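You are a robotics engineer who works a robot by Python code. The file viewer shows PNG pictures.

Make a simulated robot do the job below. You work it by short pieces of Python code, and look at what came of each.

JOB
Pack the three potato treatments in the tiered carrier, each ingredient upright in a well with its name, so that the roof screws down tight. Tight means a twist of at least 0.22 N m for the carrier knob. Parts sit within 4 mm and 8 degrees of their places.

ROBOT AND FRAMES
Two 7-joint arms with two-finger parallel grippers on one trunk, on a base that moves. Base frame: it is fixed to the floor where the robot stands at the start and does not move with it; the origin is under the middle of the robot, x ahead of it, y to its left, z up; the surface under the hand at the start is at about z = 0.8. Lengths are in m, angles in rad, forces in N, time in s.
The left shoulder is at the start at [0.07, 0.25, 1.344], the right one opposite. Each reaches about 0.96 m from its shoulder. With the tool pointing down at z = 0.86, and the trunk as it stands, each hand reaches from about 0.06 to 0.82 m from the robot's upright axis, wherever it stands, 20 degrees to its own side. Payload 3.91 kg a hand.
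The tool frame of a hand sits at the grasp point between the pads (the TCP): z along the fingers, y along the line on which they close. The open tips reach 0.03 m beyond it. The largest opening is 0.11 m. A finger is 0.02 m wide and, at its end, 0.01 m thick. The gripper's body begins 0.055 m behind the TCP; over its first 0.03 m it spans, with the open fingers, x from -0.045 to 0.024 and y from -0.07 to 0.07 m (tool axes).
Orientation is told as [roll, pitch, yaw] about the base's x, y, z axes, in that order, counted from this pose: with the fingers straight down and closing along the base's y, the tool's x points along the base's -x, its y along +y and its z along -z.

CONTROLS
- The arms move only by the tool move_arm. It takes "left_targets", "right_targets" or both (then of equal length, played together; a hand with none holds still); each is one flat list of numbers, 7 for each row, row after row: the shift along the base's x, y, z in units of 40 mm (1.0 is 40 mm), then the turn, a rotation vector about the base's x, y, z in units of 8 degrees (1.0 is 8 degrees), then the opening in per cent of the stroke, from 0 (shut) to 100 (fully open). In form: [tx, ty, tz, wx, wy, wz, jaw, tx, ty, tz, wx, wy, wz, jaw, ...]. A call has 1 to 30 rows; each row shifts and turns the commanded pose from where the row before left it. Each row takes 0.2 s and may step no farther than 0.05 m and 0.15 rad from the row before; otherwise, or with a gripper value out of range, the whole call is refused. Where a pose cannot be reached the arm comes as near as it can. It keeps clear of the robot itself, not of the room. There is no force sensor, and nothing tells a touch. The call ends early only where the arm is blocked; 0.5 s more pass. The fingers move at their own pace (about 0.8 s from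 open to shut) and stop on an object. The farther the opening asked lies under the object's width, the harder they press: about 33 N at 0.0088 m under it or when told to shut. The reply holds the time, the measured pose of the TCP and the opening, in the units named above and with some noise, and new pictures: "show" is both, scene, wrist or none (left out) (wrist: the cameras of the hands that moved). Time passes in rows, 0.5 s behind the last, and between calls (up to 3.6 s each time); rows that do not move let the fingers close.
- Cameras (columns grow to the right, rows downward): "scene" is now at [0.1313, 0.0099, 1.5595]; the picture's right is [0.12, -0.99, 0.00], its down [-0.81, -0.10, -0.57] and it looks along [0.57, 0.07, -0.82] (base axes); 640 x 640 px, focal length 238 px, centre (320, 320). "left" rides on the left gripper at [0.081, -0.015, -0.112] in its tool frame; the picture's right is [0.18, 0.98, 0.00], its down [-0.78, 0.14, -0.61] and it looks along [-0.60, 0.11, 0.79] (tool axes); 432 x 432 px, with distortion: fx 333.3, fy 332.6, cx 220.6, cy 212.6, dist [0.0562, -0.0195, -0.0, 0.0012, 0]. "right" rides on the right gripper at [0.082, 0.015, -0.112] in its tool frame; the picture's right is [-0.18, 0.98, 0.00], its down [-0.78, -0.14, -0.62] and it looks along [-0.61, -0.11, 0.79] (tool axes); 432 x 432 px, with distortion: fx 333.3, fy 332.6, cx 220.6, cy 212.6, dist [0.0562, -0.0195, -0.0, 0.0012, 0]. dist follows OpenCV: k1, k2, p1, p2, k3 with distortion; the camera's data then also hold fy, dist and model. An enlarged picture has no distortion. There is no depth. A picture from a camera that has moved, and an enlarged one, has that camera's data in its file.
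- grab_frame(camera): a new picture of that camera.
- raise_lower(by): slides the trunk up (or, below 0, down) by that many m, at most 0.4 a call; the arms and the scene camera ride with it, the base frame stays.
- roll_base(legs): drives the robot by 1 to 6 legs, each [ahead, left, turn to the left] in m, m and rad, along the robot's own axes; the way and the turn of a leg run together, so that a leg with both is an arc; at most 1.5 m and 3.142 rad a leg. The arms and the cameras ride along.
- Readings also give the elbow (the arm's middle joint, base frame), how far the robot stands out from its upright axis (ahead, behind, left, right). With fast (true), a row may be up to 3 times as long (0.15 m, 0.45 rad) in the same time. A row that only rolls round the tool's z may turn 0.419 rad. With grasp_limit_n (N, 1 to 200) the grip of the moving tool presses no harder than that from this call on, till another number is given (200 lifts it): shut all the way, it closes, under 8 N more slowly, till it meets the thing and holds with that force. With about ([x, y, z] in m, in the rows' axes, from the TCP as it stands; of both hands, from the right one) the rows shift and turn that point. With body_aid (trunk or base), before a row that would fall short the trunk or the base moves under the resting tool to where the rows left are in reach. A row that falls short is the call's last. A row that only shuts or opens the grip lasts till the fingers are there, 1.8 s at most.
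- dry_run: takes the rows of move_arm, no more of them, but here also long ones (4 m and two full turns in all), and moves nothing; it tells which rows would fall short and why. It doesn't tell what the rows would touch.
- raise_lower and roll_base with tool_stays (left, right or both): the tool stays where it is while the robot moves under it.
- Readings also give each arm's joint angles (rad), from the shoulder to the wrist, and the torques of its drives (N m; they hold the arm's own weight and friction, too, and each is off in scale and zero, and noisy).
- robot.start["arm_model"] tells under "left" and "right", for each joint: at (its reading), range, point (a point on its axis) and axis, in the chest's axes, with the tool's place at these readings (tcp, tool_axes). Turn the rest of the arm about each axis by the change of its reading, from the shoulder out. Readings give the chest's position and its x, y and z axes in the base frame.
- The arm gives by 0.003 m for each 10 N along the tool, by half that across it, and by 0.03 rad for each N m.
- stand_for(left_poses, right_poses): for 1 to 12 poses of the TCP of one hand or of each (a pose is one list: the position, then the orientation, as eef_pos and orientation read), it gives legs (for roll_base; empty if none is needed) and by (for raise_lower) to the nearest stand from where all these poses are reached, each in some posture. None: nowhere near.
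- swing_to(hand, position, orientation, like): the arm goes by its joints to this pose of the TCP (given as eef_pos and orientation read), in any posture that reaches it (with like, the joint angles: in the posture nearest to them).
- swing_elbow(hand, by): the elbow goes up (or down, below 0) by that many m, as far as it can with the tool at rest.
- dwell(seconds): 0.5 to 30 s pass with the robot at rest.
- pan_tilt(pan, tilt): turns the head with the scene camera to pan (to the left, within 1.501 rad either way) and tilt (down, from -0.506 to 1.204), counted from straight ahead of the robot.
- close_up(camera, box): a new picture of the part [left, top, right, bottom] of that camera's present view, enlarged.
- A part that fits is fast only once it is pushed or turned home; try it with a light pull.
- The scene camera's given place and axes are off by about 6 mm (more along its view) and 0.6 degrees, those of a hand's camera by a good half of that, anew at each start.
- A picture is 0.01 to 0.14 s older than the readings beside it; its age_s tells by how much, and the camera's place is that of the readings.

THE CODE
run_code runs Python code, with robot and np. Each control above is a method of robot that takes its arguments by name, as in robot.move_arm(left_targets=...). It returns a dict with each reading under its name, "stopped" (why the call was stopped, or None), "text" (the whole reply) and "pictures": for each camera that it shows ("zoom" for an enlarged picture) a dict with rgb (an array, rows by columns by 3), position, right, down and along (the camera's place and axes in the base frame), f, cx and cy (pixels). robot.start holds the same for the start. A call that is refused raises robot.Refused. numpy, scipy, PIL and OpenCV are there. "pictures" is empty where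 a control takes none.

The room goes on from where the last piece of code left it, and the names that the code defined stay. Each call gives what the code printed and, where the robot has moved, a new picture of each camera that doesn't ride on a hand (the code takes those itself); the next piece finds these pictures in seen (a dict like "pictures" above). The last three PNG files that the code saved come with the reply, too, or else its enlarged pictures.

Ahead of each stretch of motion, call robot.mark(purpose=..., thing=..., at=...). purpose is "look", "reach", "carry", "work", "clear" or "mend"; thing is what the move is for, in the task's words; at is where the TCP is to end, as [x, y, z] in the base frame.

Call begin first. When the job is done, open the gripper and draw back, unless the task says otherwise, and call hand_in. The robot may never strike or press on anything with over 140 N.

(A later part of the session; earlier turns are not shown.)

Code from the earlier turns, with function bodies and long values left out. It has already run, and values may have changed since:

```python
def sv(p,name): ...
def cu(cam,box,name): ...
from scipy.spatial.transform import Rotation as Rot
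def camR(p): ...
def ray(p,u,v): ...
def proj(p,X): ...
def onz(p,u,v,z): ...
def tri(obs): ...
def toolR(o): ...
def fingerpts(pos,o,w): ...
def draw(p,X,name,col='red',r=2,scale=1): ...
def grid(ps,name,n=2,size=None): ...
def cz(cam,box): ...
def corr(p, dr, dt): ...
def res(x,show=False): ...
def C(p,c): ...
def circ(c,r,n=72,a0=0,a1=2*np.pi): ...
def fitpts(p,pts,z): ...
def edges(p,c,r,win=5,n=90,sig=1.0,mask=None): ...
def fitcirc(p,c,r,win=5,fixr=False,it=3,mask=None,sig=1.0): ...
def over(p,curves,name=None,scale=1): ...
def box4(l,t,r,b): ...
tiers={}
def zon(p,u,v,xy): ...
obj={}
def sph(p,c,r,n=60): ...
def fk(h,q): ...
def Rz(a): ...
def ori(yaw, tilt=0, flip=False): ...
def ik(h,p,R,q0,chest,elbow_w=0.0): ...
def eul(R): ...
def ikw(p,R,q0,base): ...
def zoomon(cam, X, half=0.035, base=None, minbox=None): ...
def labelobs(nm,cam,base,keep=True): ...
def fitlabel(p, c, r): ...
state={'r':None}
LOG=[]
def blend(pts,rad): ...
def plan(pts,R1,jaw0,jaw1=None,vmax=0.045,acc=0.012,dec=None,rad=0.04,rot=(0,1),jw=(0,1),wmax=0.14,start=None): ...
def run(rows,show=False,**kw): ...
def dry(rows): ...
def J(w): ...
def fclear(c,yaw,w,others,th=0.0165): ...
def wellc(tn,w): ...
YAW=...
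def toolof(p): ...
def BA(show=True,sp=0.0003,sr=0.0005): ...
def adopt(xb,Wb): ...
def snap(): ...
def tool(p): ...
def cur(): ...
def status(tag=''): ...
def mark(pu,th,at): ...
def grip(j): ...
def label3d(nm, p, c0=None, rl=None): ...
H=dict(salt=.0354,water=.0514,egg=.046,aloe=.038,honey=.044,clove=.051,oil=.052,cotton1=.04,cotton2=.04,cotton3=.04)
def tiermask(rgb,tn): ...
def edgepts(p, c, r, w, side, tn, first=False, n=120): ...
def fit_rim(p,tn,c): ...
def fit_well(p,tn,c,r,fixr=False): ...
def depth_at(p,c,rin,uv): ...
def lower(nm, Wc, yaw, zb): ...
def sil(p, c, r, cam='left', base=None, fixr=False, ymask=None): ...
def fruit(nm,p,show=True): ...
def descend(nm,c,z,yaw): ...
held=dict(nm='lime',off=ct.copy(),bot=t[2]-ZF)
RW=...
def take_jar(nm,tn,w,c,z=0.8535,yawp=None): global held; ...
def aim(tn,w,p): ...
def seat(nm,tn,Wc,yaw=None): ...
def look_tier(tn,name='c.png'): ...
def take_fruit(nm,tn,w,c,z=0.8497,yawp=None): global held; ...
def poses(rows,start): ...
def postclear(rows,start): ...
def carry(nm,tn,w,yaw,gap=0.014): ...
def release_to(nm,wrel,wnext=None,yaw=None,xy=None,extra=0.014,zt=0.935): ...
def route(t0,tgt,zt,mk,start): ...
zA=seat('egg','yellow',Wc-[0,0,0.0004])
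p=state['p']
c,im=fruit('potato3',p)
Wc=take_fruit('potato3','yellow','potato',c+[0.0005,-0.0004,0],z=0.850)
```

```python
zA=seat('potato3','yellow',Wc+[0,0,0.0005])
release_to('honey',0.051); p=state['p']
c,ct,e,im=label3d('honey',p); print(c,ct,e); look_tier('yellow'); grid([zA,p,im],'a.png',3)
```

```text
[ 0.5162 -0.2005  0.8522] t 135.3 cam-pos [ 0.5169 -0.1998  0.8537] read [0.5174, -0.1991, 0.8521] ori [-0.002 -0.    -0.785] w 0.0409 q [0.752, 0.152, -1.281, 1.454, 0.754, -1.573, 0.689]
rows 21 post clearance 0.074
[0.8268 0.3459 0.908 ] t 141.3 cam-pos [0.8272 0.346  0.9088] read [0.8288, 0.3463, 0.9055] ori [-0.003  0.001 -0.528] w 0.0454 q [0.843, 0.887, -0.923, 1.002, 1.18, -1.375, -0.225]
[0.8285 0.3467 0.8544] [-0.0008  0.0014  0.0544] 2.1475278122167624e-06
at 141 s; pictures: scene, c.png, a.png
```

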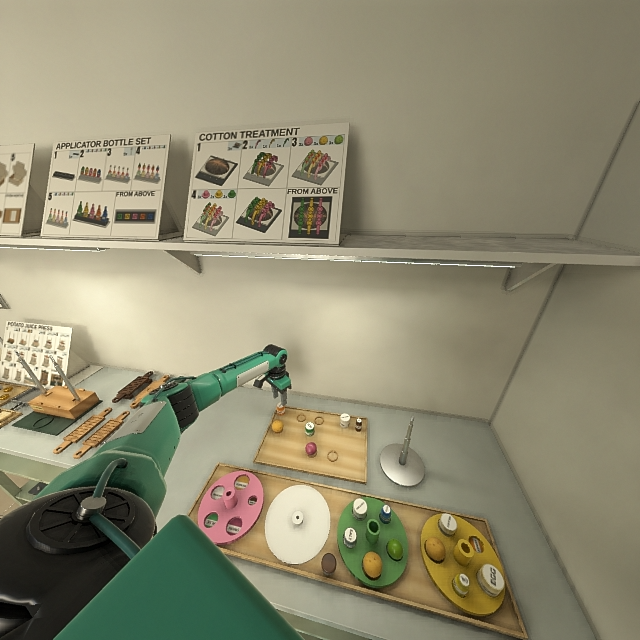

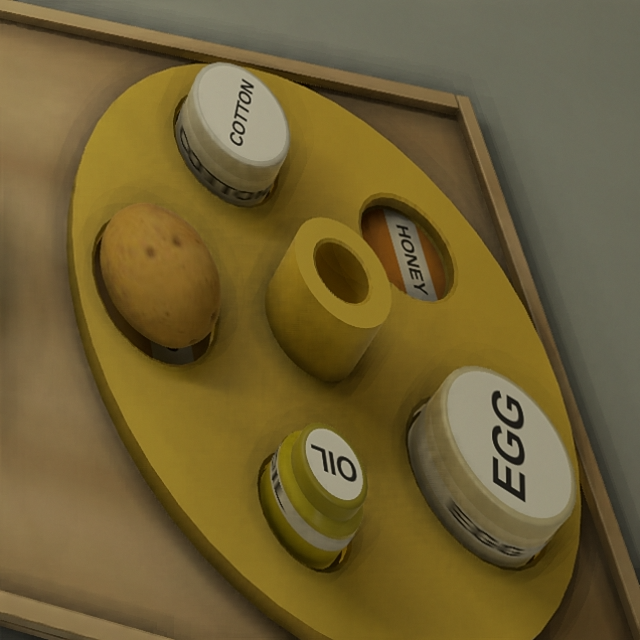

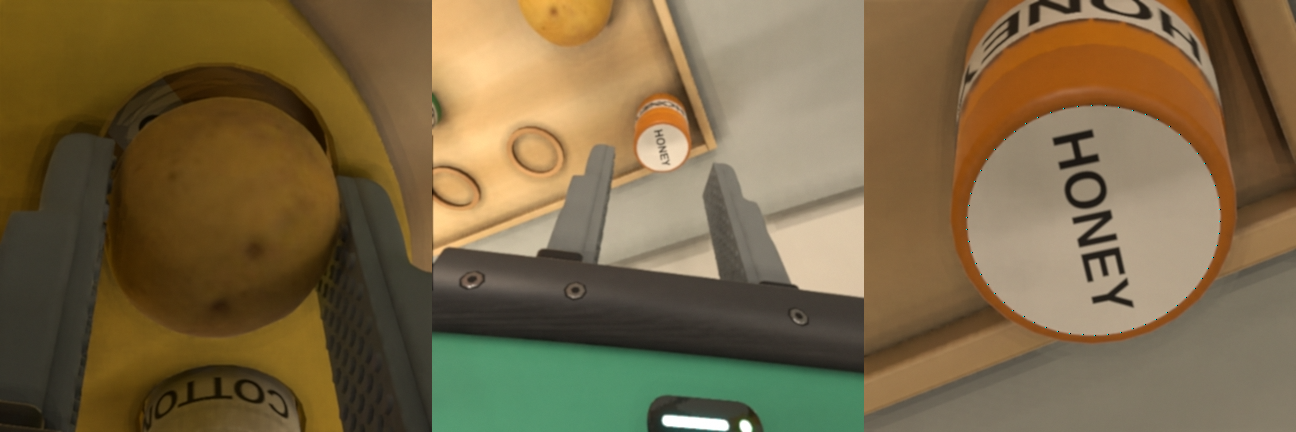

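```python
H['honey']=0.0447; obj['honey']['r']=0.016; RW['honey']=0.0181
Wc=take_jar('honey','yellow','honey',c,yawp=-40); YAW['honey']=-40; print(Wc)
```

```text
[0.8285 0.3467 0.8535] t 142.9 cam-pos [0.83   0.3476 0.8514] read [0.8308, 0.3472, 0.8515] ori [-0.005  0.    -0.521] w 0.0454 q [0.817, 0.801, -0.925, 0.843, 1.161, -1.285, -0.29]
open [ 0.0011 -0.0005 -0.001 ] 6.337969955892003e-07
shut [ 0.0006  0.0001 -0.0005] [0.8285 0.3471 0.8532] 0.0312
rows 24 post clearance 0.055
[ 0.5562 -0.3033  0.8804] t 150.4 cam-pos [ 0.5571 -0.303   0.8802] read [0.5573, -0.3024, 0.8788] ori [-0.    -0.005 -0.698] w 0.0312 q [0.885, -0.112, -1.255, 1.063, 0.791, -1.527, 0.677]
hover [ 0.0006  0.     -0.0006] 3.739382503546197e-05
rim [ 0.5196 -0.2582  0.822 ] 0.00011 34
well [ 0.5569 -0.3028  0.8225] 0.0175 0.0001 57 minus rim-based [1.1 0.1 0. ]
[ 0.5569 -0.3028  0.8225]
at 150 s; pictures: scene, a.png
```

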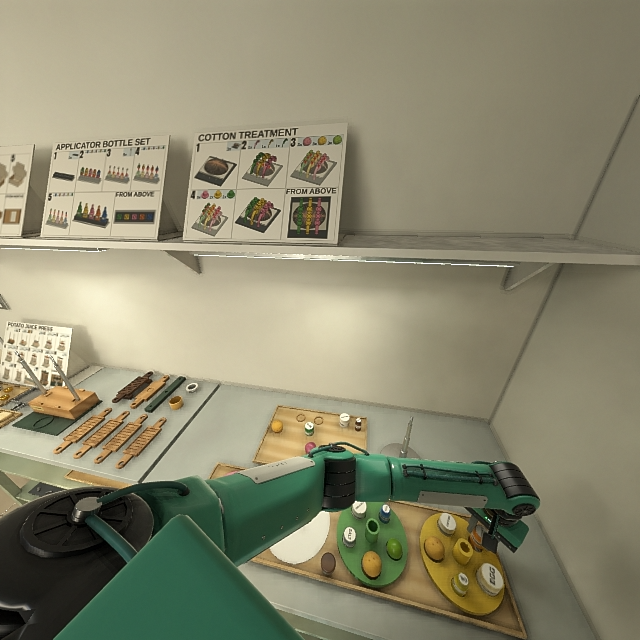

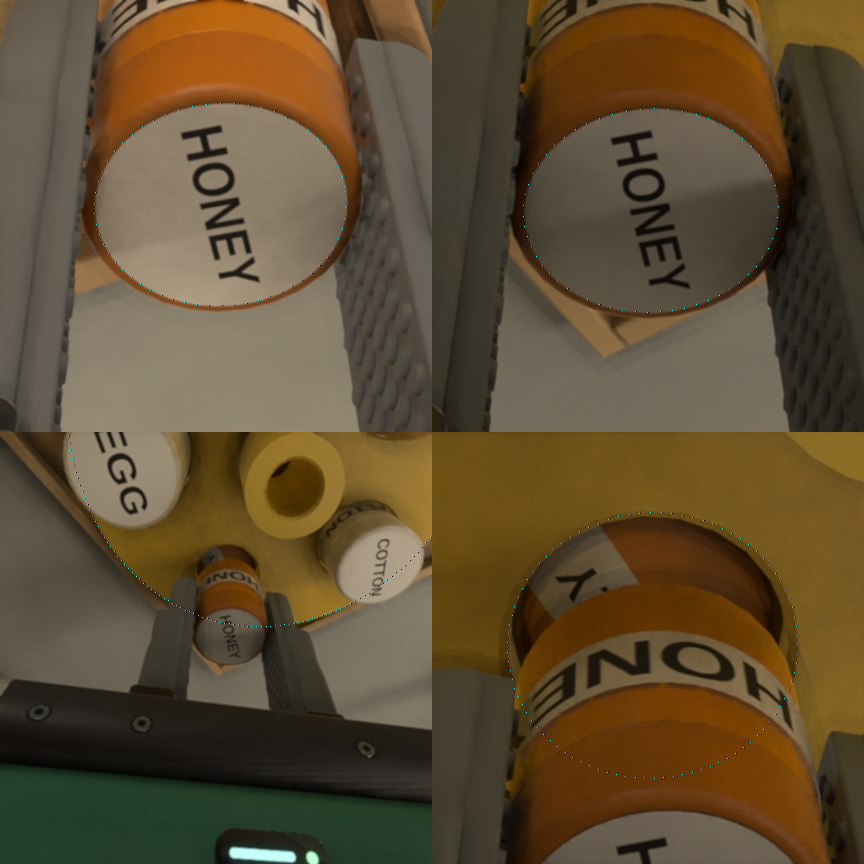

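```python
zA=seat('honey','yellow',np.array([0.5569,-0.3033,0.8222]))
release_to('onion',0.042); p=state['p']
c,im=fruit('onion',p); look_tier('yellow'); grid([zA,p,im],'a.png',3)
```

```text
[ 0.5573 -0.3037  0.8562] t 151.8 cam-pos [ 0.5563 -0.3041  0.8561] read [0.5567, -0.3029, 0.8558] ori [ 0.001 -0.001 -0.698] w 0.0312 q [0.866, -0.131, -1.264, 0.997, 0.777, -1.482, 0.653]
seated: slip in hand [-0. -0. -0.] underside below plate 10.4
rows 18 post clearance 0.051
[0.6929 0.1753 0.908 ] t 157.1 cam-pos [0.6941 0.175  0.908 ] read [0.6952, 0.176, 0.9065] ori [-0.006  0.006 -0.001] w 0.055 q [0.604, 0.857, -0.829, 1.62, 1.004, -1.52, 0.846]
onion by height [0.6938 0.1757 0.83  ] by size [0.6973 0.1766 0.8216] 0.0196 0.00029
at 157 s; pictures: scene, c.png, a.png
```

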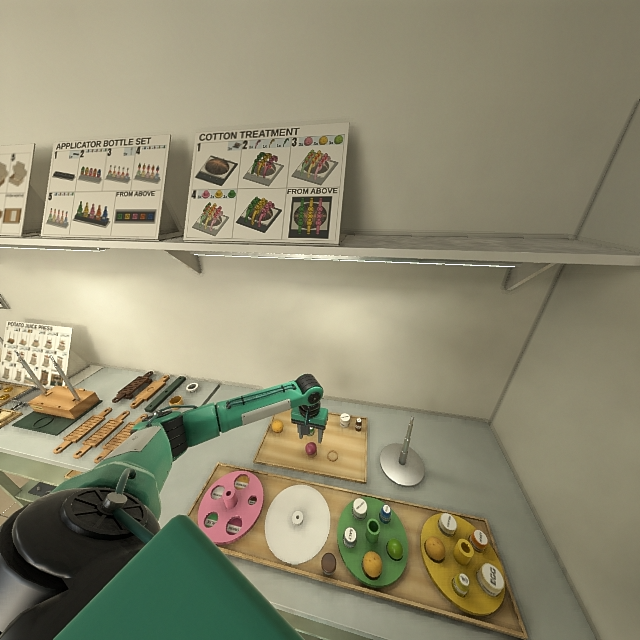

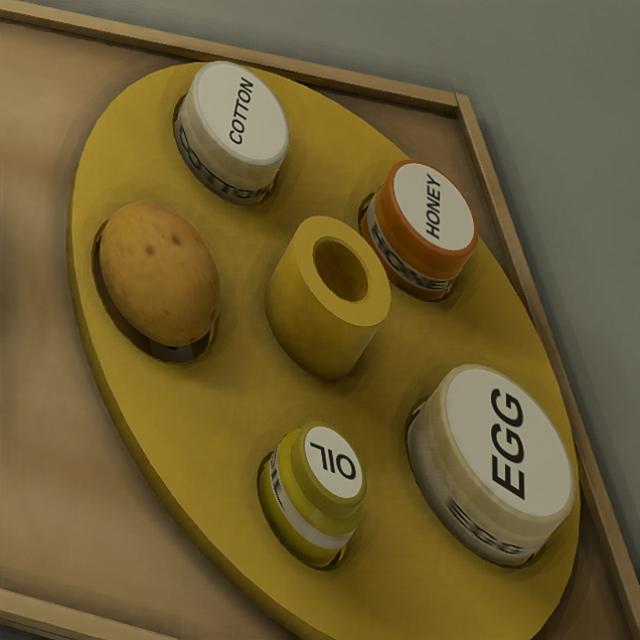

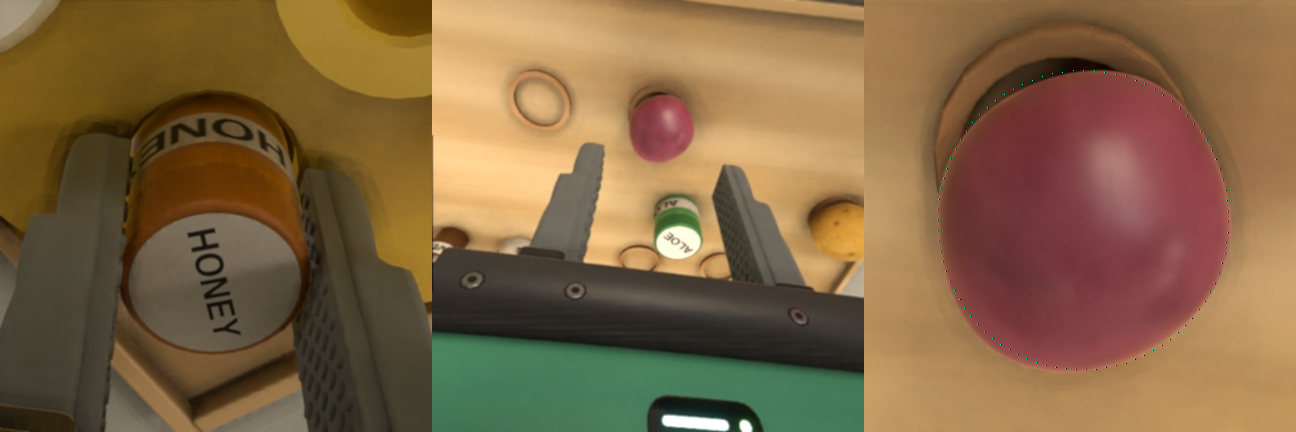

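```python
obj['onion']['r']=0.0198; c,im=fruit('onion',state['p'])
tiers['pink']['c']=np.array([0.4800,0.3505,0.8222])
Wc=take_fruit('onion','pink','onion',c+[0.0003,0,0],z=0.8497); print(Wc)
```

```text
onion by height [0.694  0.1758 0.8293] by size [0.6942 0.1758 0.8289] 0.0197 0.00027
[0.6943 0.1758 0.8497] t 159.2 cam-pos [0.6928 0.1762 0.8496] read [0.6938, 0.1763, 0.8483] ori [0.006 0.001 0.002] w 0.055 q [0.572, 0.813, -0.883, 1.517, 0.951, -1.414, 0.82]
open [-0.0001  0.0001  0.0203]
onion by height [0.6929 0.176  0.8293] by size [0.6931 0.1761 0.8289] 0.0198 0.00039
shut [-0.0004 -0.0004  0.0206] 0.039
rows 15 post clearance 0.215
[0.434  0.313  0.8766] t 164.3 cam-pos [0.4342 0.3145 0.8779] read [0.4368, 0.314, 0.8777] ori [-0.003 -0.003  0.002] w 0.039 q [0.014, 1.48, -0.925, 2.211, 0.841, -0.951, 1.229]
hover [-0.0005 -0.0003  0.0205] 0.01971978857369049
rim [0.4792 0.3529 0.8225] 0.00016 111
well [0.4338 0.3152 0.8225] 0.022 5e-05 72 minus rim-based [ 0.2 -0.2  0. ]
[0.4337 0.3153 0.8225]
at 164 s; pictures: scene, a.png
```

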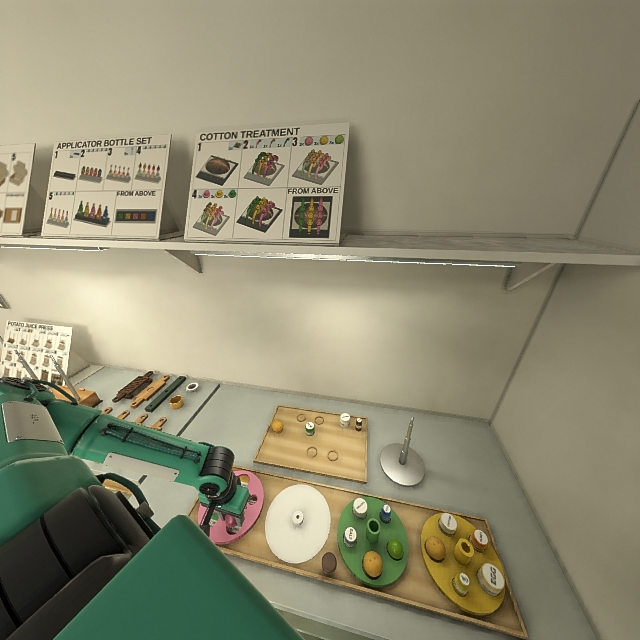

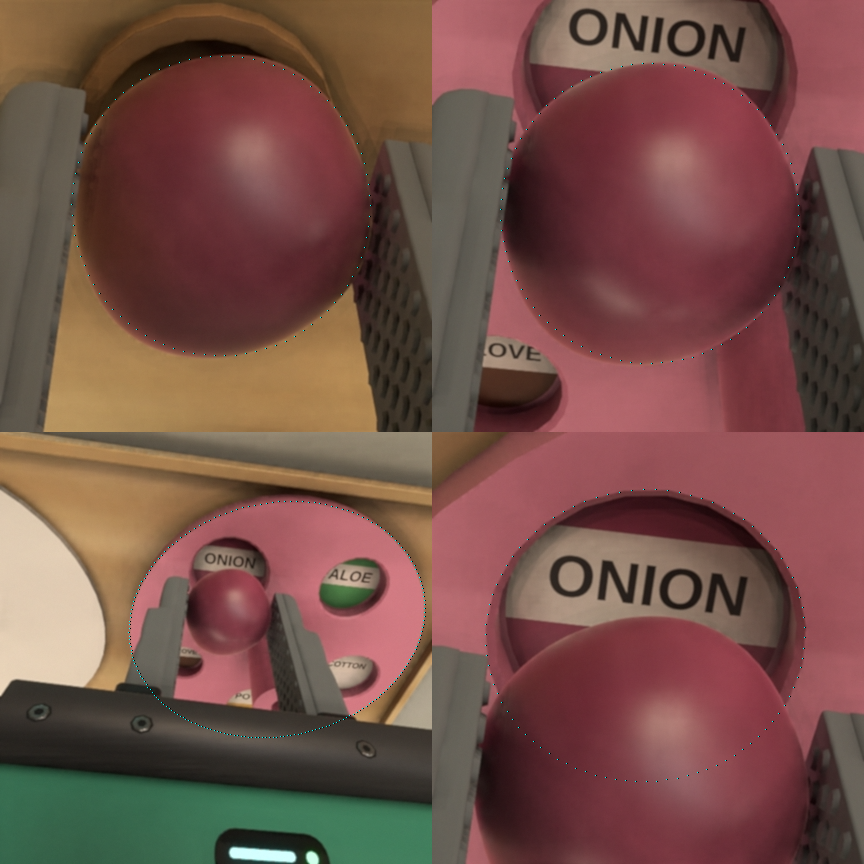

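```python
tiers['pink']['c']=np.array([0.4796,0.3520,0.8222])
zA=seat('onion','pink',Wc+[0,0,0.0003])
obj['aloe']['r']=0.0175; RW['aloe']=0.0196
release_to('aloe',0.049); p=state['p']
c,ct,e,im=label3d('aloe',p); print(c,ct,e); look_tier('pink'); grid([zA,p,im],'a.png',3)
```

```text
[0.4333 0.3153 0.853 ] t 165.8 cam-pos [0.4343 0.3137 0.8547] read [0.4351, 0.3139, 0.852] ori [ 0.002 -0.001 -0.007] w 0.039 q [0.007, 1.422, -0.937, 2.155, 0.808, -0.956, 1.208]
rows 14 post clearance 0.23
[0.7671 0.2031 0.908 ] t 169.6 cam-pos [0.7677 0.2047 0.9056] read [0.7675, 0.2039, 0.905] ori [-0.002 -0.004 -0.695] w 0.0488 q [0.735, 0.81, -0.867, 1.354, 1.037, -1.478, -0.028]
[0.7679 0.2033 0.8475] [-0.0009 -0.0009  0.0581] 6.081110921329208e-07
at 170 s; pictures: scene, c.png, a.png
```

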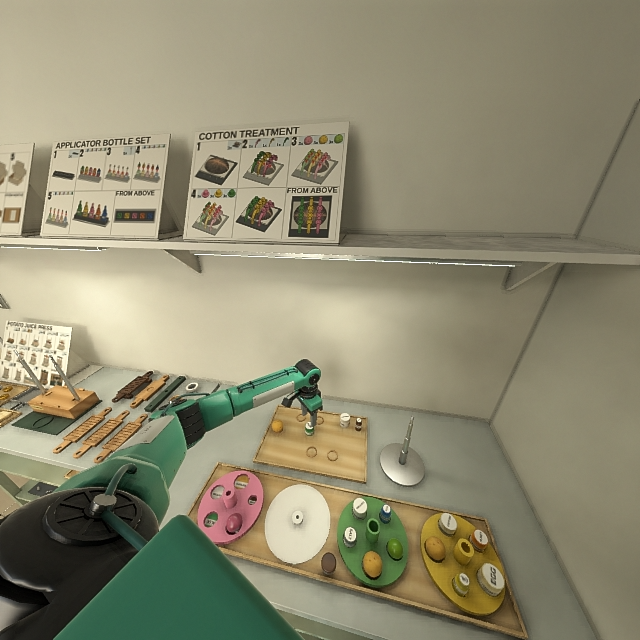

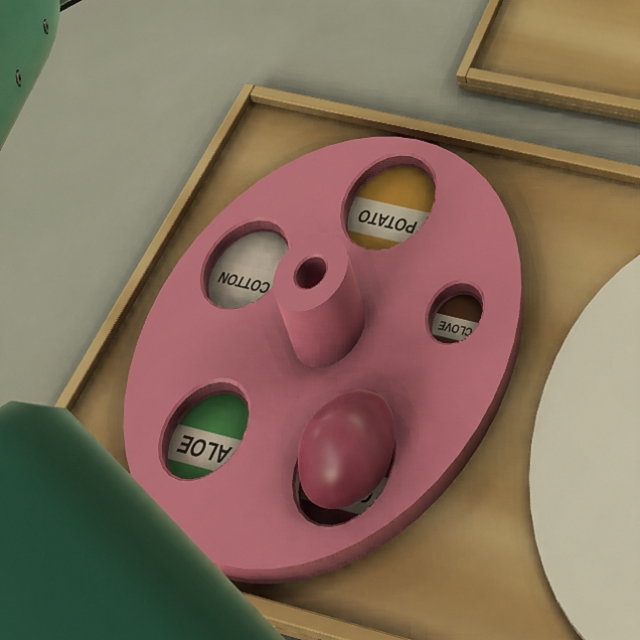

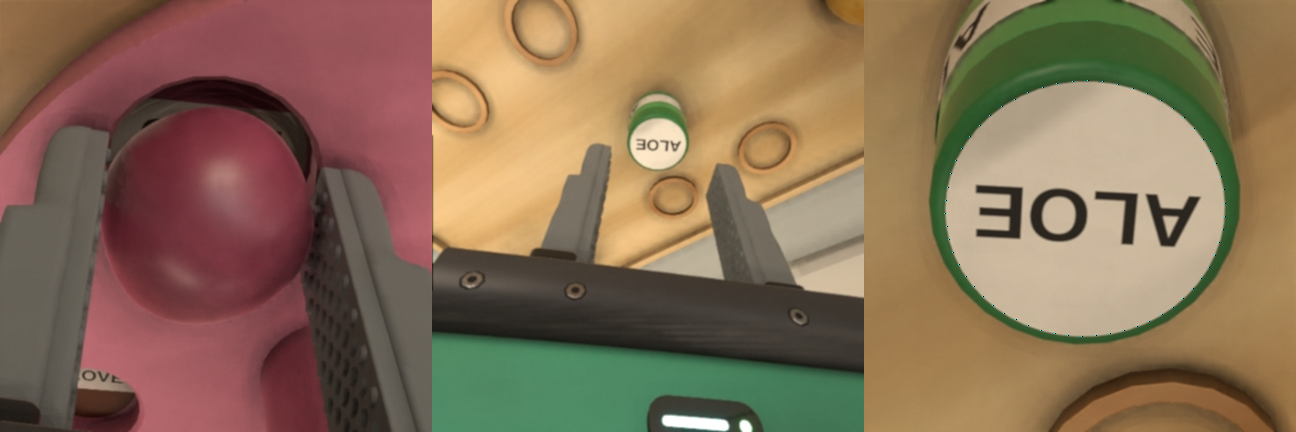

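```python
Wc=take_jar('aloe','pink','aloe',c); print(Wc)
```

```text
[0.7679 0.2033 0.8535] t 171.3 cam-pos [0.7678 0.2009 0.854 ] read [0.7678, 0.2021, 0.8522] ori [ 0.006  0.003 -0.695] w 0.0488 q [0.7, 0.752, -0.888, 1.25, 0.997, -1.396, -0.063]
open [0.0003 0.001  0.0066] 2.4060667318144546e-06
shut [ 0.0012 -0.      0.0059] [0.766  0.2028 0.8482] 0.034
rows 17 post clearance 0.229
[0.4309 0.383  0.8801] t 176.6 cam-pos [0.4302 0.3846 0.8797] read [0.4319, 0.3854, 0.8774] ori [-0.001  0.005 -0.693] w 0.034 q [0.024, 1.639, -1.04, 2.147, 0.916, -0.73, 0.443]
hover [ 0.0011 -0.      0.0061] 1.5238555135070608e-06
rim [0.479  0.3523 0.8224] 0.00012 104
well [0.4295 0.3838 0.8224] 0.0196 5e-05 62 minus rim-based [ 0.1 -0.3  0. ]
[0.4294 0.3839 0.8224]
at 177 s; pictures: scene, a.png
```

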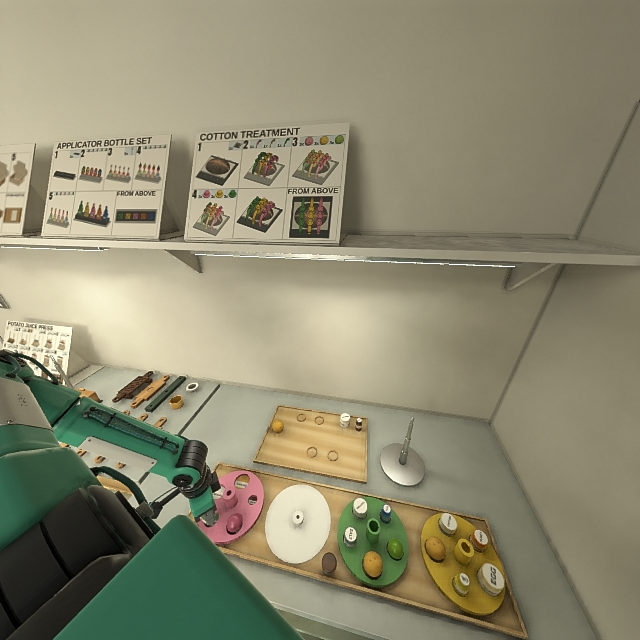

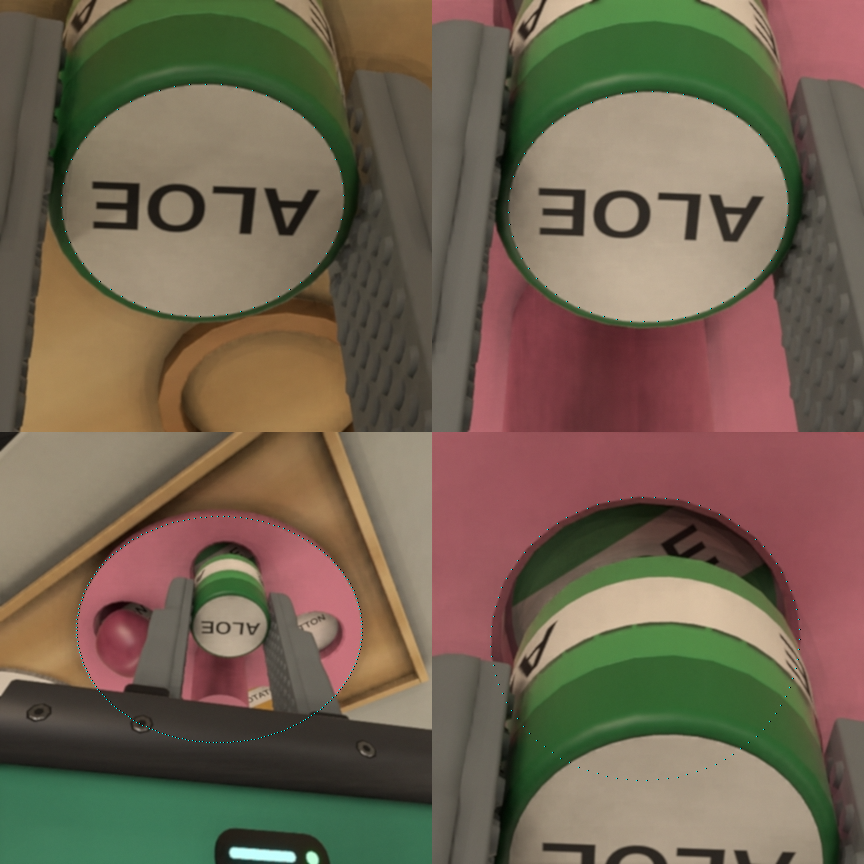

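```python
zA=seat('aloe','pink',Wc)
release_to('cotton1',0.045); p=state['p']
c,ct,e,im=label3d('cotton1',p); print(c,ct,e); look_tier('pink'); grid([zA,p,im],'a.png',3)
```

```text
[0.4304 0.3831 0.8562] t 177.8 cam-pos [0.4302 0.3825 0.8574] read [0.4322, 0.3836, 0.8556] ori [ 0.003 -0.003 -0.701] w 0.034 q [0.016, 1.583, -1.047, 2.101, 0.874, -0.726, 0.445]
seated: slip in hand [-0.1 -0.  -0. ] underside below plate 8.9
rows 18 post clearance 0.131
[0.8396 0.0807 0.908 ] t 182.4 cam-pos [0.8401 0.0801 0.9071] read [0.8404, 0.0804, 0.905] ori [-0.001  0.002 -1.049] w 0.0522 q [0.953, 0.469, -0.948, 0.939, 0.956, -1.477, -0.426]
[0.8384 0.0806 0.8495] [ 0.0012 -0.0012  0.0575] 1.365608900421103e-05
at 182 s; pictures: scene, c.png, a.png
```

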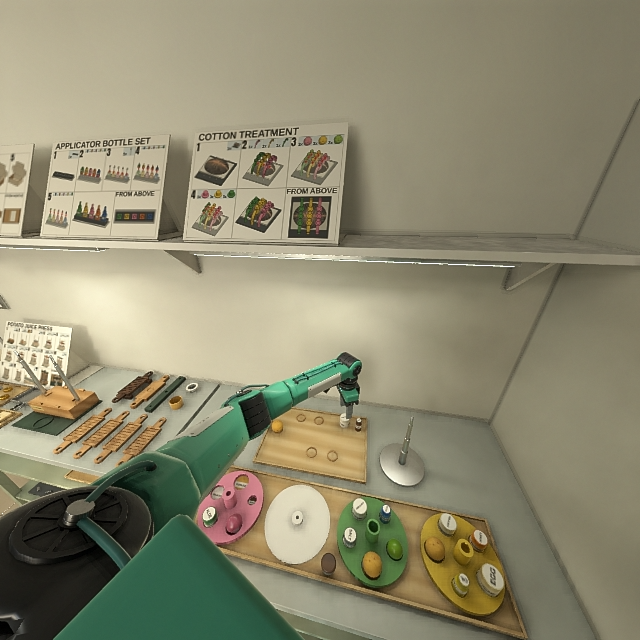

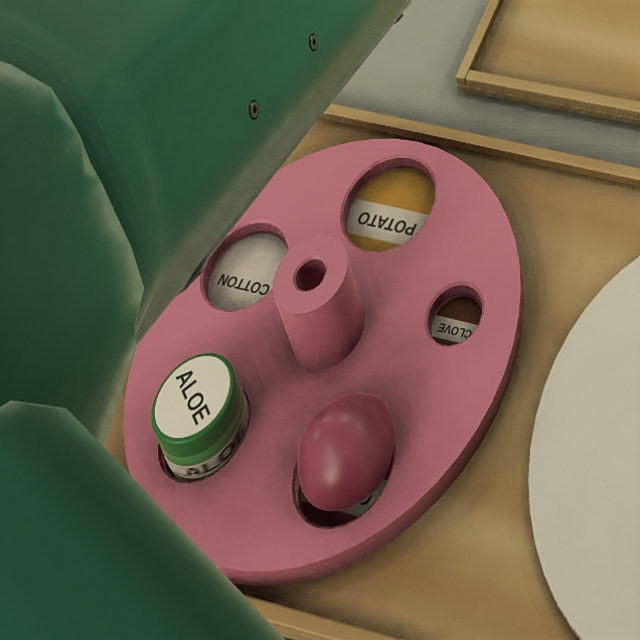

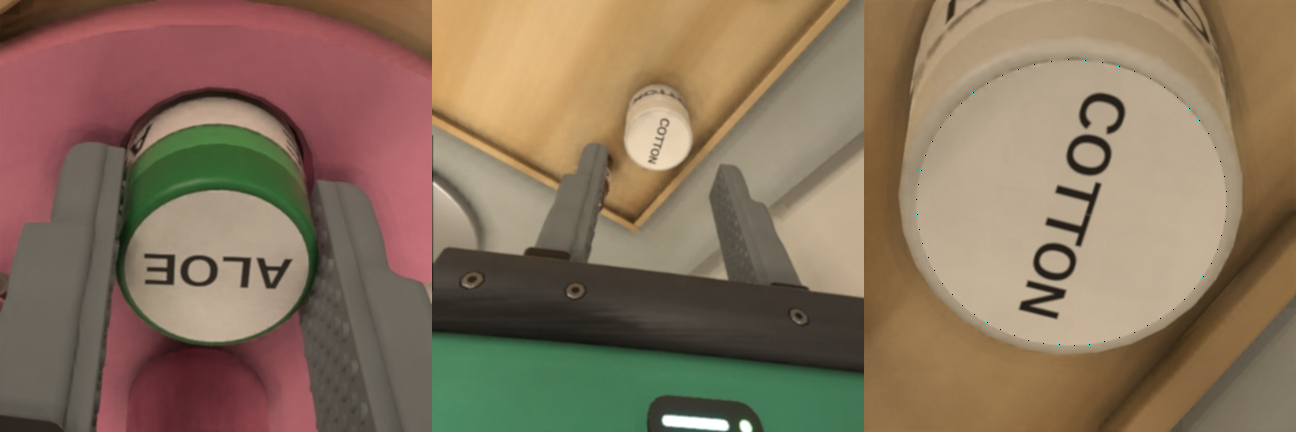

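```python
Wc=take_jar('cotton1','pink','cotton',c,yawp=-65); YAW['cotton1']=-65; print(Wc)
```

```text
[0.8384 0.0806 0.8535] t 183.9 cam-pos [0.8386 0.08   0.8541] read [0.84, 0.0809, 0.8528] ori [-0.004 -0.006 -1.047] w 0.0522 q [0.918, 0.415, -0.948, 0.81, 0.937, -1.37, -0.483]
open [ 0.0002 -0.0001  0.0046] 8.372701276326486e-06
shut [-0.0002 -0.      0.0039] [0.8383 0.0803 0.8492] 0.037
rows 19 post clearance 0.13
[0.4944 0.4093 0.8801] t 189.9 cam-pos [0.4945 0.4118 0.8781] read [0.4964, 0.411, 0.8781] ori [-0.004  0.005 -1.133] w 0.037 q [0.112, 1.599, -0.993, 1.981, 1.155, -0.777, -0.264]
hover [-0.0005  0.      0.0042] 4.120355363433463e-05
rim [0.4796 0.3524 0.8219] 9e-05 91
well [0.4943 0.4094 0.8219] 0.021 4e-05 56 minus rim-based [-0.2 -0.1  0. ]
[0.4944 0.4094 0.8219]
at 190 s; pictures: scene, a.png
```

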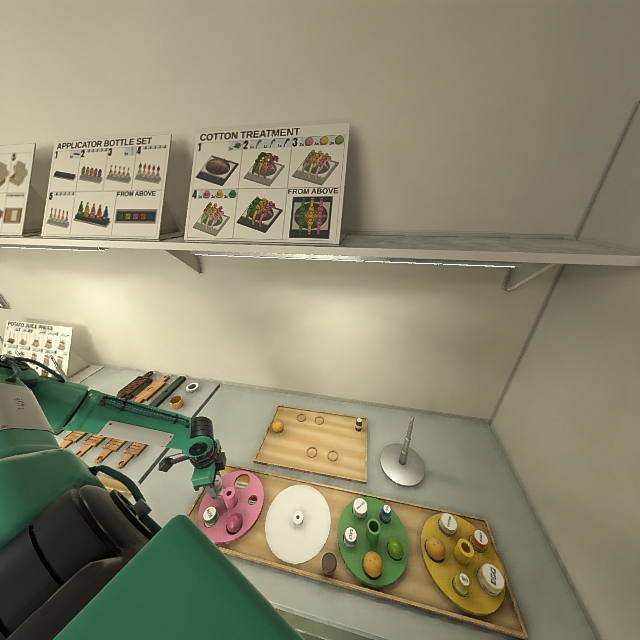

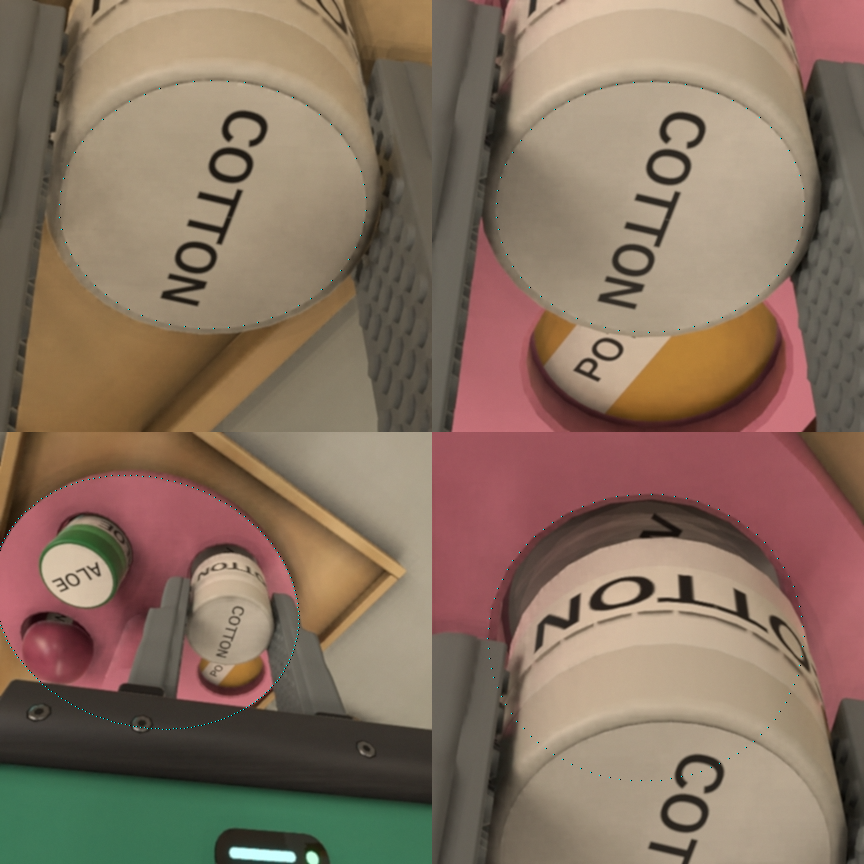

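```python
zA=seat('cotton1','pink',Wc)
obj['clove']['r']=0.012; RW['clove']=0.0141
release_to('clove',0.047); p=state['p']
c,ct,e,im=label3d('clove',p); print(c,ct,e); look_tier('pink'); grid([zA,p,im],'a.png',3)
```

```text
[0.4943 0.4096 0.8556] t 191.3 cam-pos [0.4952 0.4077 0.8567] read [0.4954, 0.4077, 0.8546] ori [ 0.002 -0.005 -1.135] w 0.037 q [0.101, 1.55, -1.002, 1.944, 1.108, -0.759, -0.248]
seated: slip in hand [-0.  -0.  -0.1] underside below plate 9.0
rows 18 post clearance 0.088
[0.8279 0.0278 0.908 ] t 195.8 cam-pos [0.8277 0.0294 0.9086] read [0.8295, 0.0304, 0.9074] ori [ 0.001  0.001 -0.786] w 0.0379 q [0.956, 0.396, -0.944, 0.948, 0.916, -1.501, -0.096]
[0.8278 0.0274 0.8591] [-0.0015 -0.0013  0.0495] 6.656490654233238e-07
at 196 s; pictures: scene, c.png, a.png
```

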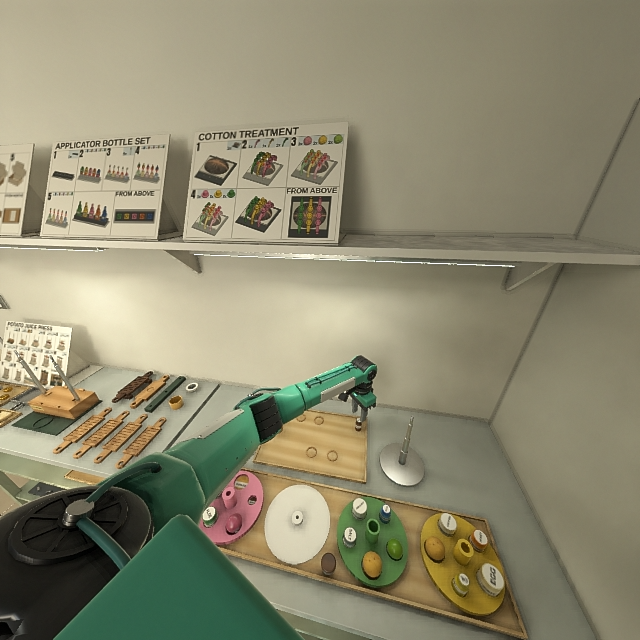

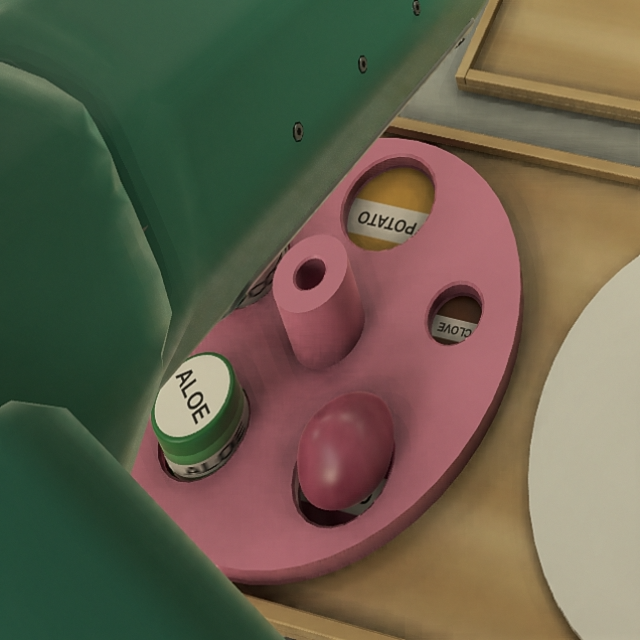

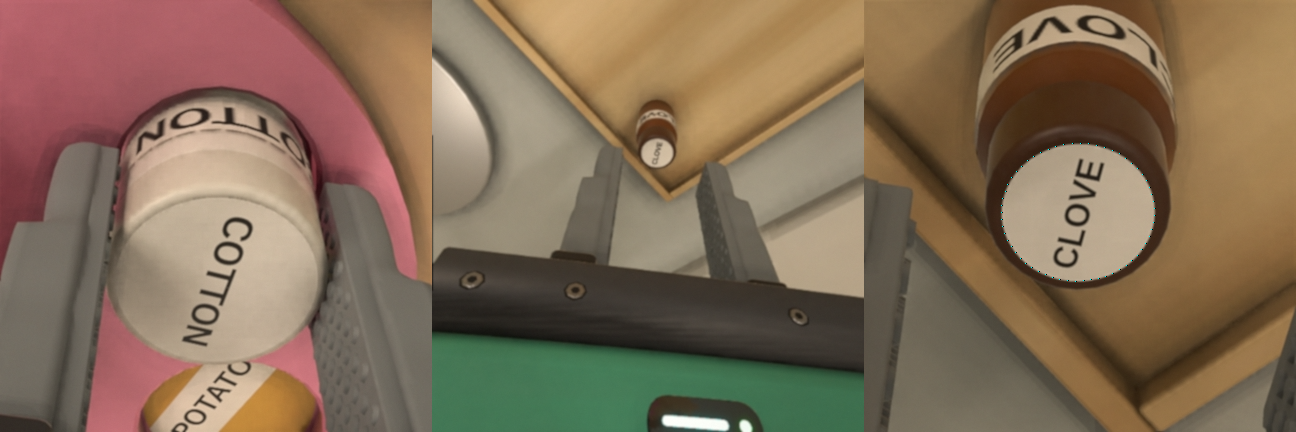

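```python
H['clove']=0.050
Wc=take_jar('clove','pink','clove',c); print(Wc)
```

```text
[0.8278 0.0274 0.8535] t 197.3 cam-pos [0.8273 0.0253 0.8538] read [0.8284, 0.0247, 0.8515] ori [ 0.002 -0.002 -0.784] w 0.0379 q [0.927, 0.33, -0.951, 0.796, 0.888, -1.388, -0.152]
open [ 0.0009  0.0017 -0.006 ] 3.4415027869612314e-06
shut [ 0.0014 -0.0001 -0.0058] [0.8265 0.0259 0.859 ] 0.0228
rows 18 post clearance 0.085
[0.5022 0.2962 0.8804] t 203.1 cam-pos [0.5015 0.2986 0.8812] read [0.5031, 0.2994, 0.8802] ori [-0.     0.002 -0.785] w 0.0228 q [0.147, 1.361, -0.86, 2.084, 0.983, -1.1, 0.281]
hover [ 0.0014 -0.0001 -0.0059] 1.4569658600849938e-06
rim [0.4787 0.3514 0.8231] 0.00012 71
well [0.5001 0.2964 0.8231] 0.0141 4e-05 60 minus rim-based [-0.1 -0.1  0. ]
[0.5002 0.2964 0.8231]
at 203 s; pictures: scene, a.png
```

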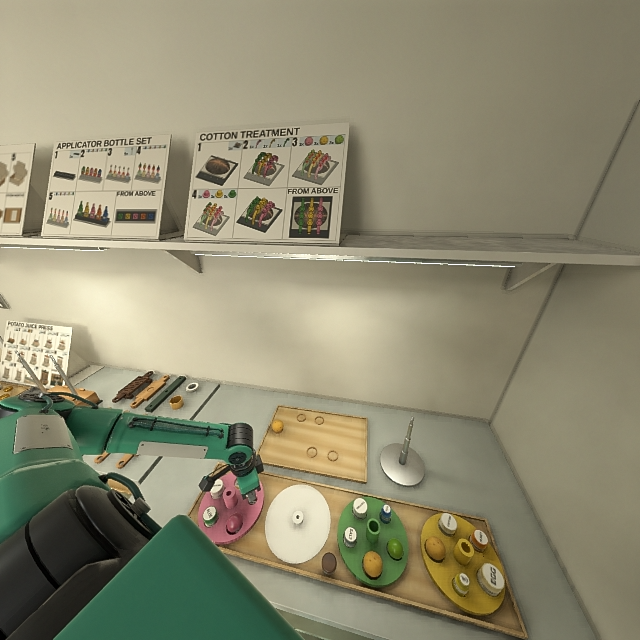

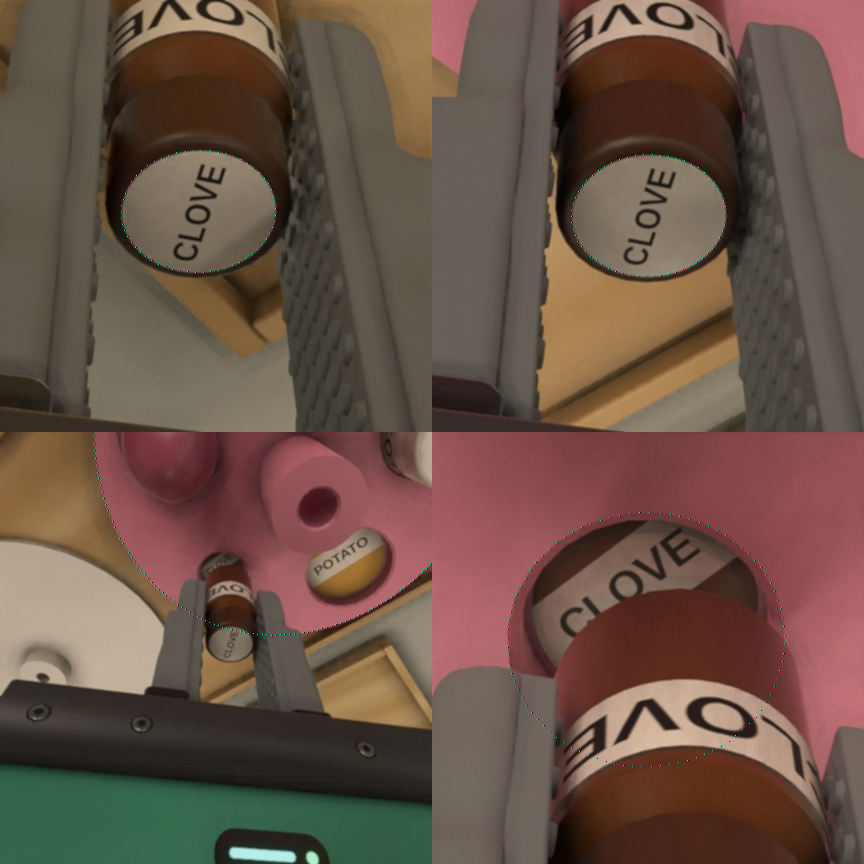

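```python
p=snap(); t,R=tool(p); print(t)
Wc2,r_,n,ims=aim('pink','clove',p); print(Wc2,(Wc2-t)[:2]*1000)
for t_,R_,p_ in LOG[-12:]: print(((t_-tool(p_)[0])*1000).round(1))
```

```text
[0.5015 0.2986 0.8812]
rim [0.4788 0.3513 0.823 ] 0.00012 71
well [0.5002 0.2963 0.823 ] 0.0141 5e-05 59 minus rim-based [-0.1 -0.1  0. ]
[0.5002 0.2964 0.823 ] [-1.2917 -2.1967]
[ 0.8  0.2 -2.7]
[-0.2 -0.8 -0.6]
[ 0.   1.2 -1.8]
[ 1.7  0.8 -2.3]
[ 2.   1.1 -1.8]
[ 0.3  0.3 -2.1]
[ 1.4  0.9 -1.3]
[ 1.9 -0.8  0. ]
[ 0.2 -0.  -2.1]
[ 1.8  1.  -1.2]
[ 1.1 -0.6 -2.3]
[ 1.6  0.8 -1. ]
at 203 s; pictures: 527_zoom.png, 528_zoom.png
```

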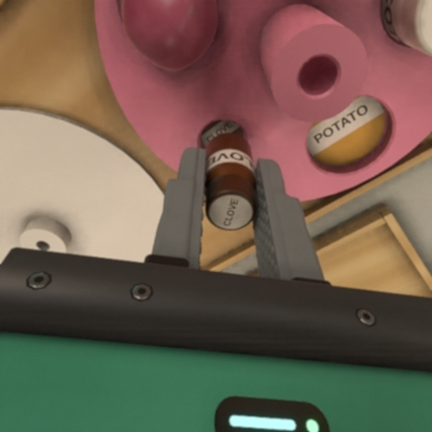

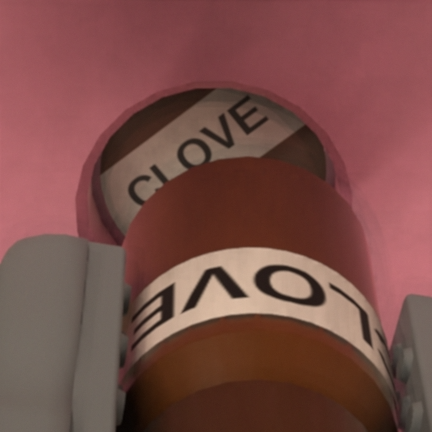

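```python
CMD=dict(t=tool(p)[0].copy(),R=tool(p)[1].copy()); TR_=[]
def run(rows,show=False,**kw):
    for i in range(0,len(rows),30):
        r=robot.move_arm(left_targets=[float(v) for v in np.ravel(rows[i:i+30])],**kw); state['r']=r
        if r['stopped']: print('STOPPED',r['stopped']); print(r['text']); CMD['broken']=True; raise RuntimeError('stopped')
        for r_ in rows[i:i+30]:
            CMD['t']=CMD['t']+r_[:3]*0.04; CMD['R']=Rot.from_rotvec(r_[3:6]*np.radians(8)).as_matrix()@CMD['R']
    t,R=cur(); TR_.append(dict(cmd=CMD['t'].copy(),cR=CMD['R'].copy(),cam=t,R=R,read=np.array(r['left_eef_pos']),rR=toolR(r['left_orientation']),q=np.array(r['left_joint angles']),tau=np.array(r['left_joint torques']),time=r['time']))
    if show: print(r['text'])
    return r
def trk(n=10):
    for e in TR_[-n:]: print(e['time'],'cam-cmd',((e['cam']-e['cmd'])*1000).round(1),'read-cmd',((e['read']-e['cmd'])*1000).round(1),'rot',(Rot.from_matrix(e['R']@e['cR'].T).as_rotvec()*1000).round(1))
zA=seat('clove','pink',Wc+[0,0.001,-0.0004])
Wc2,r_,n,ims=aim('pink','clove',state['p']); t,R=tool(state['p']); print('bottle - well',((t+R@held['off']-Wc2)[:2]*1000).round(1))
release_to('potato1',0.034); p=state['p']
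c,im=fruit('potato1',p); look_tier('pink'); grid([zA,p,im],'a.png',3); trk()
```

```text
[0.5012 0.2965 0.8567] t 204.3 cam-pos [0.5017 0.2946 0.8583] read [0.504, 0.2963, 0.8563] ori [ 0.004 -0.004 -0.786] w 0.0228 q [0.134, 1.312, -0.876, 2.042, 0.935, -1.086, 0.281]
seated: slip in hand [ 0.1 -0.  -0.3] underside below plate 8.3
rim [0.4793 0.3509 0.8231] 0.00011 58
well [0.5008 0.2959 0.8231] 0.0141 3e-05 48 minus rim-based [-0.1 -0.1  0. ]
bottle - well [-0.2 -0.5]
rows 12 post clearance 0.345
[0.7483 0.3246 0.908 ] t 207.7 cam-pos [0.7494 0.3272 0.908 ] read [0.7495, 0.3268, 0.9044] ori [-0.004 -0.002 -0.524] w 0.058 q [0.593, 1.007, -0.761, 1.379, 1.131, -1.407, -0.019]
potato1 by height [0.7498 0.327  0.8314] by size [0.751  0.3266 0.8285] 0.0215 0.00029
204.3 cam-cmd [ 0.5 -2.   1.6] read-cmd [ 2.8 -0.2 -0.4] rot [ 0.4 -5.8 -1. ]
204.9 cam-cmd [ 2.5 -1.   0.8] read-cmd [ 1.6 -1.  -2.9] rot [-0.5 -5.3  4.6]
207.7 cam-cmd [1.6 0.6 1.6] read-cmd [ 1.7  0.2 -2. ] rot [-2.6 -5.7 -1.8]
at 208 s; pictures: scene, c.png, a.png
```

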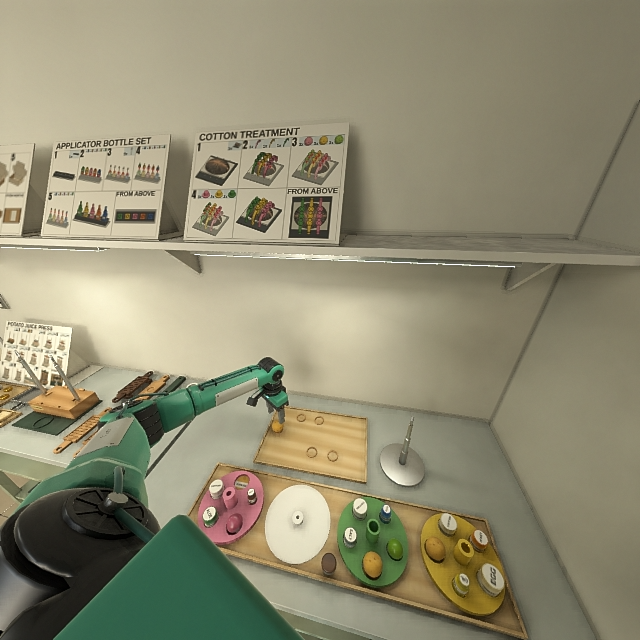

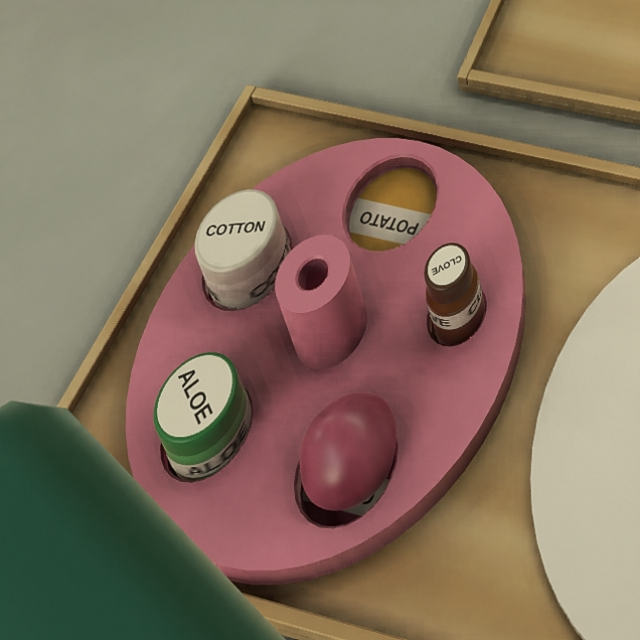

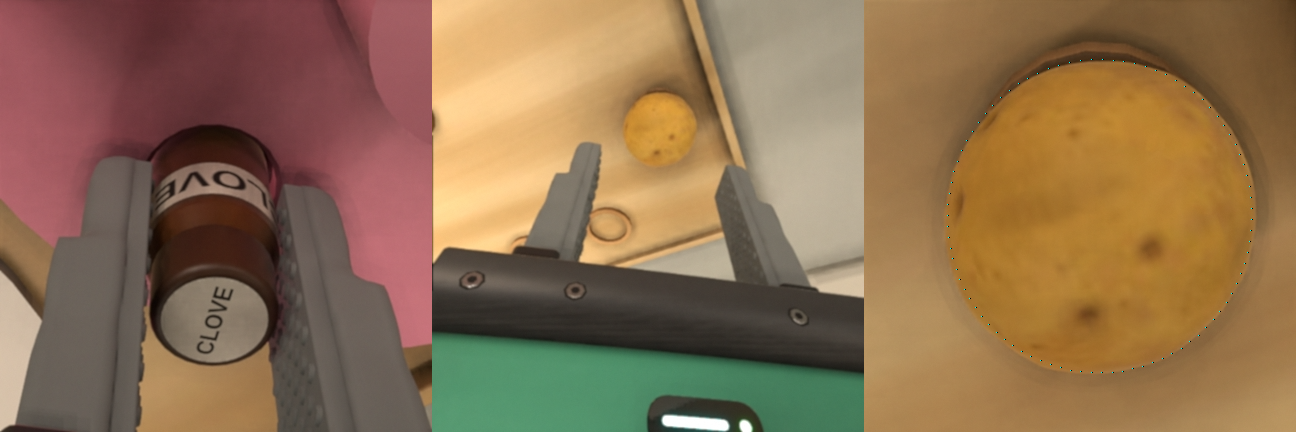

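```python
Wc=take_fruit('potato1','pink','potato',c+[0.0004,-0.0008,0],z=0.8503); print(Wc); trk()
```

```text
[0.7502 0.3262 0.8503] t 209.4 cam-pos [0.7502 0.3227 0.8497] read [0.7502, 0.3238, 0.8485] ori [ 0.003  0.004 -0.523] w 0.058 q [0.567, 0.929, -0.785, 1.264, 1.082, -1.325, -0.056]
open [0.0026 0.0023 0.0183]
potato1 by height [0.7456 0.3238 0.8314] by size [0.7474 0.3232 0.8284] 0.0217 0.00022
shut [ 0.002  -0.      0.0179] 0.0413
rows 13 post clearance 0.348
[0.5402 0.3546 0.876 ] t 214.2 cam-pos [0.5419 0.3563 0.8756] read [0.543, 0.3569, 0.8726] ori [ 0.001  0.005 -0.518] w 0.0413 q [0.12, 1.408, -0.81, 1.93, 1.119, -1.018, 0.349]
hover [ 0.0018 -0.0001  0.0178] 0.021456432922475305
rim [0.4801 0.3513 0.8231] 8e-05 50
well [0.5391 0.3555 0.8231] 0.0234 0.0001 54 minus rim-based [0.1 0.6 0. ]
[0.539  0.3552 0.8231]
204.3 cam-cmd [ 0.5 -2.   1.6] read-cmd [ 2.8 -0.2 -0.4] rot [ 0.4 -5.8 -1. ]
204.9 cam-cmd [ 2.5 -1.   0.8] read-cmd [ 1.6 -1.  -2.9] rot [-0.5 -5.3  4.6]
207.7 cam-cmd [1.6 0.6 1.6] read-cmd [ 1.7  0.2 -2. ] rot [-2.6 -5.7 -1.8]
209.4 cam-cmd [ 1.7 -2.9  1. ] read-cmd [ 1.6 -1.8 -0.2] rot [ 1.5 -4.  -1.3]
211.4 cam-cmd [-1.3 -2.8  0.6] read-cmd [ 1.3 -1.2 -0.9] rot [-2.  -6.4 -2.3]
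214.2 cam-cmd [ 0.4 -1.   0.2] read-cmd [ 1.5 -0.4 -2.8] rot [ 1.2 -1.9  3.5]
at 214 s; pictures: scene, a.png
```

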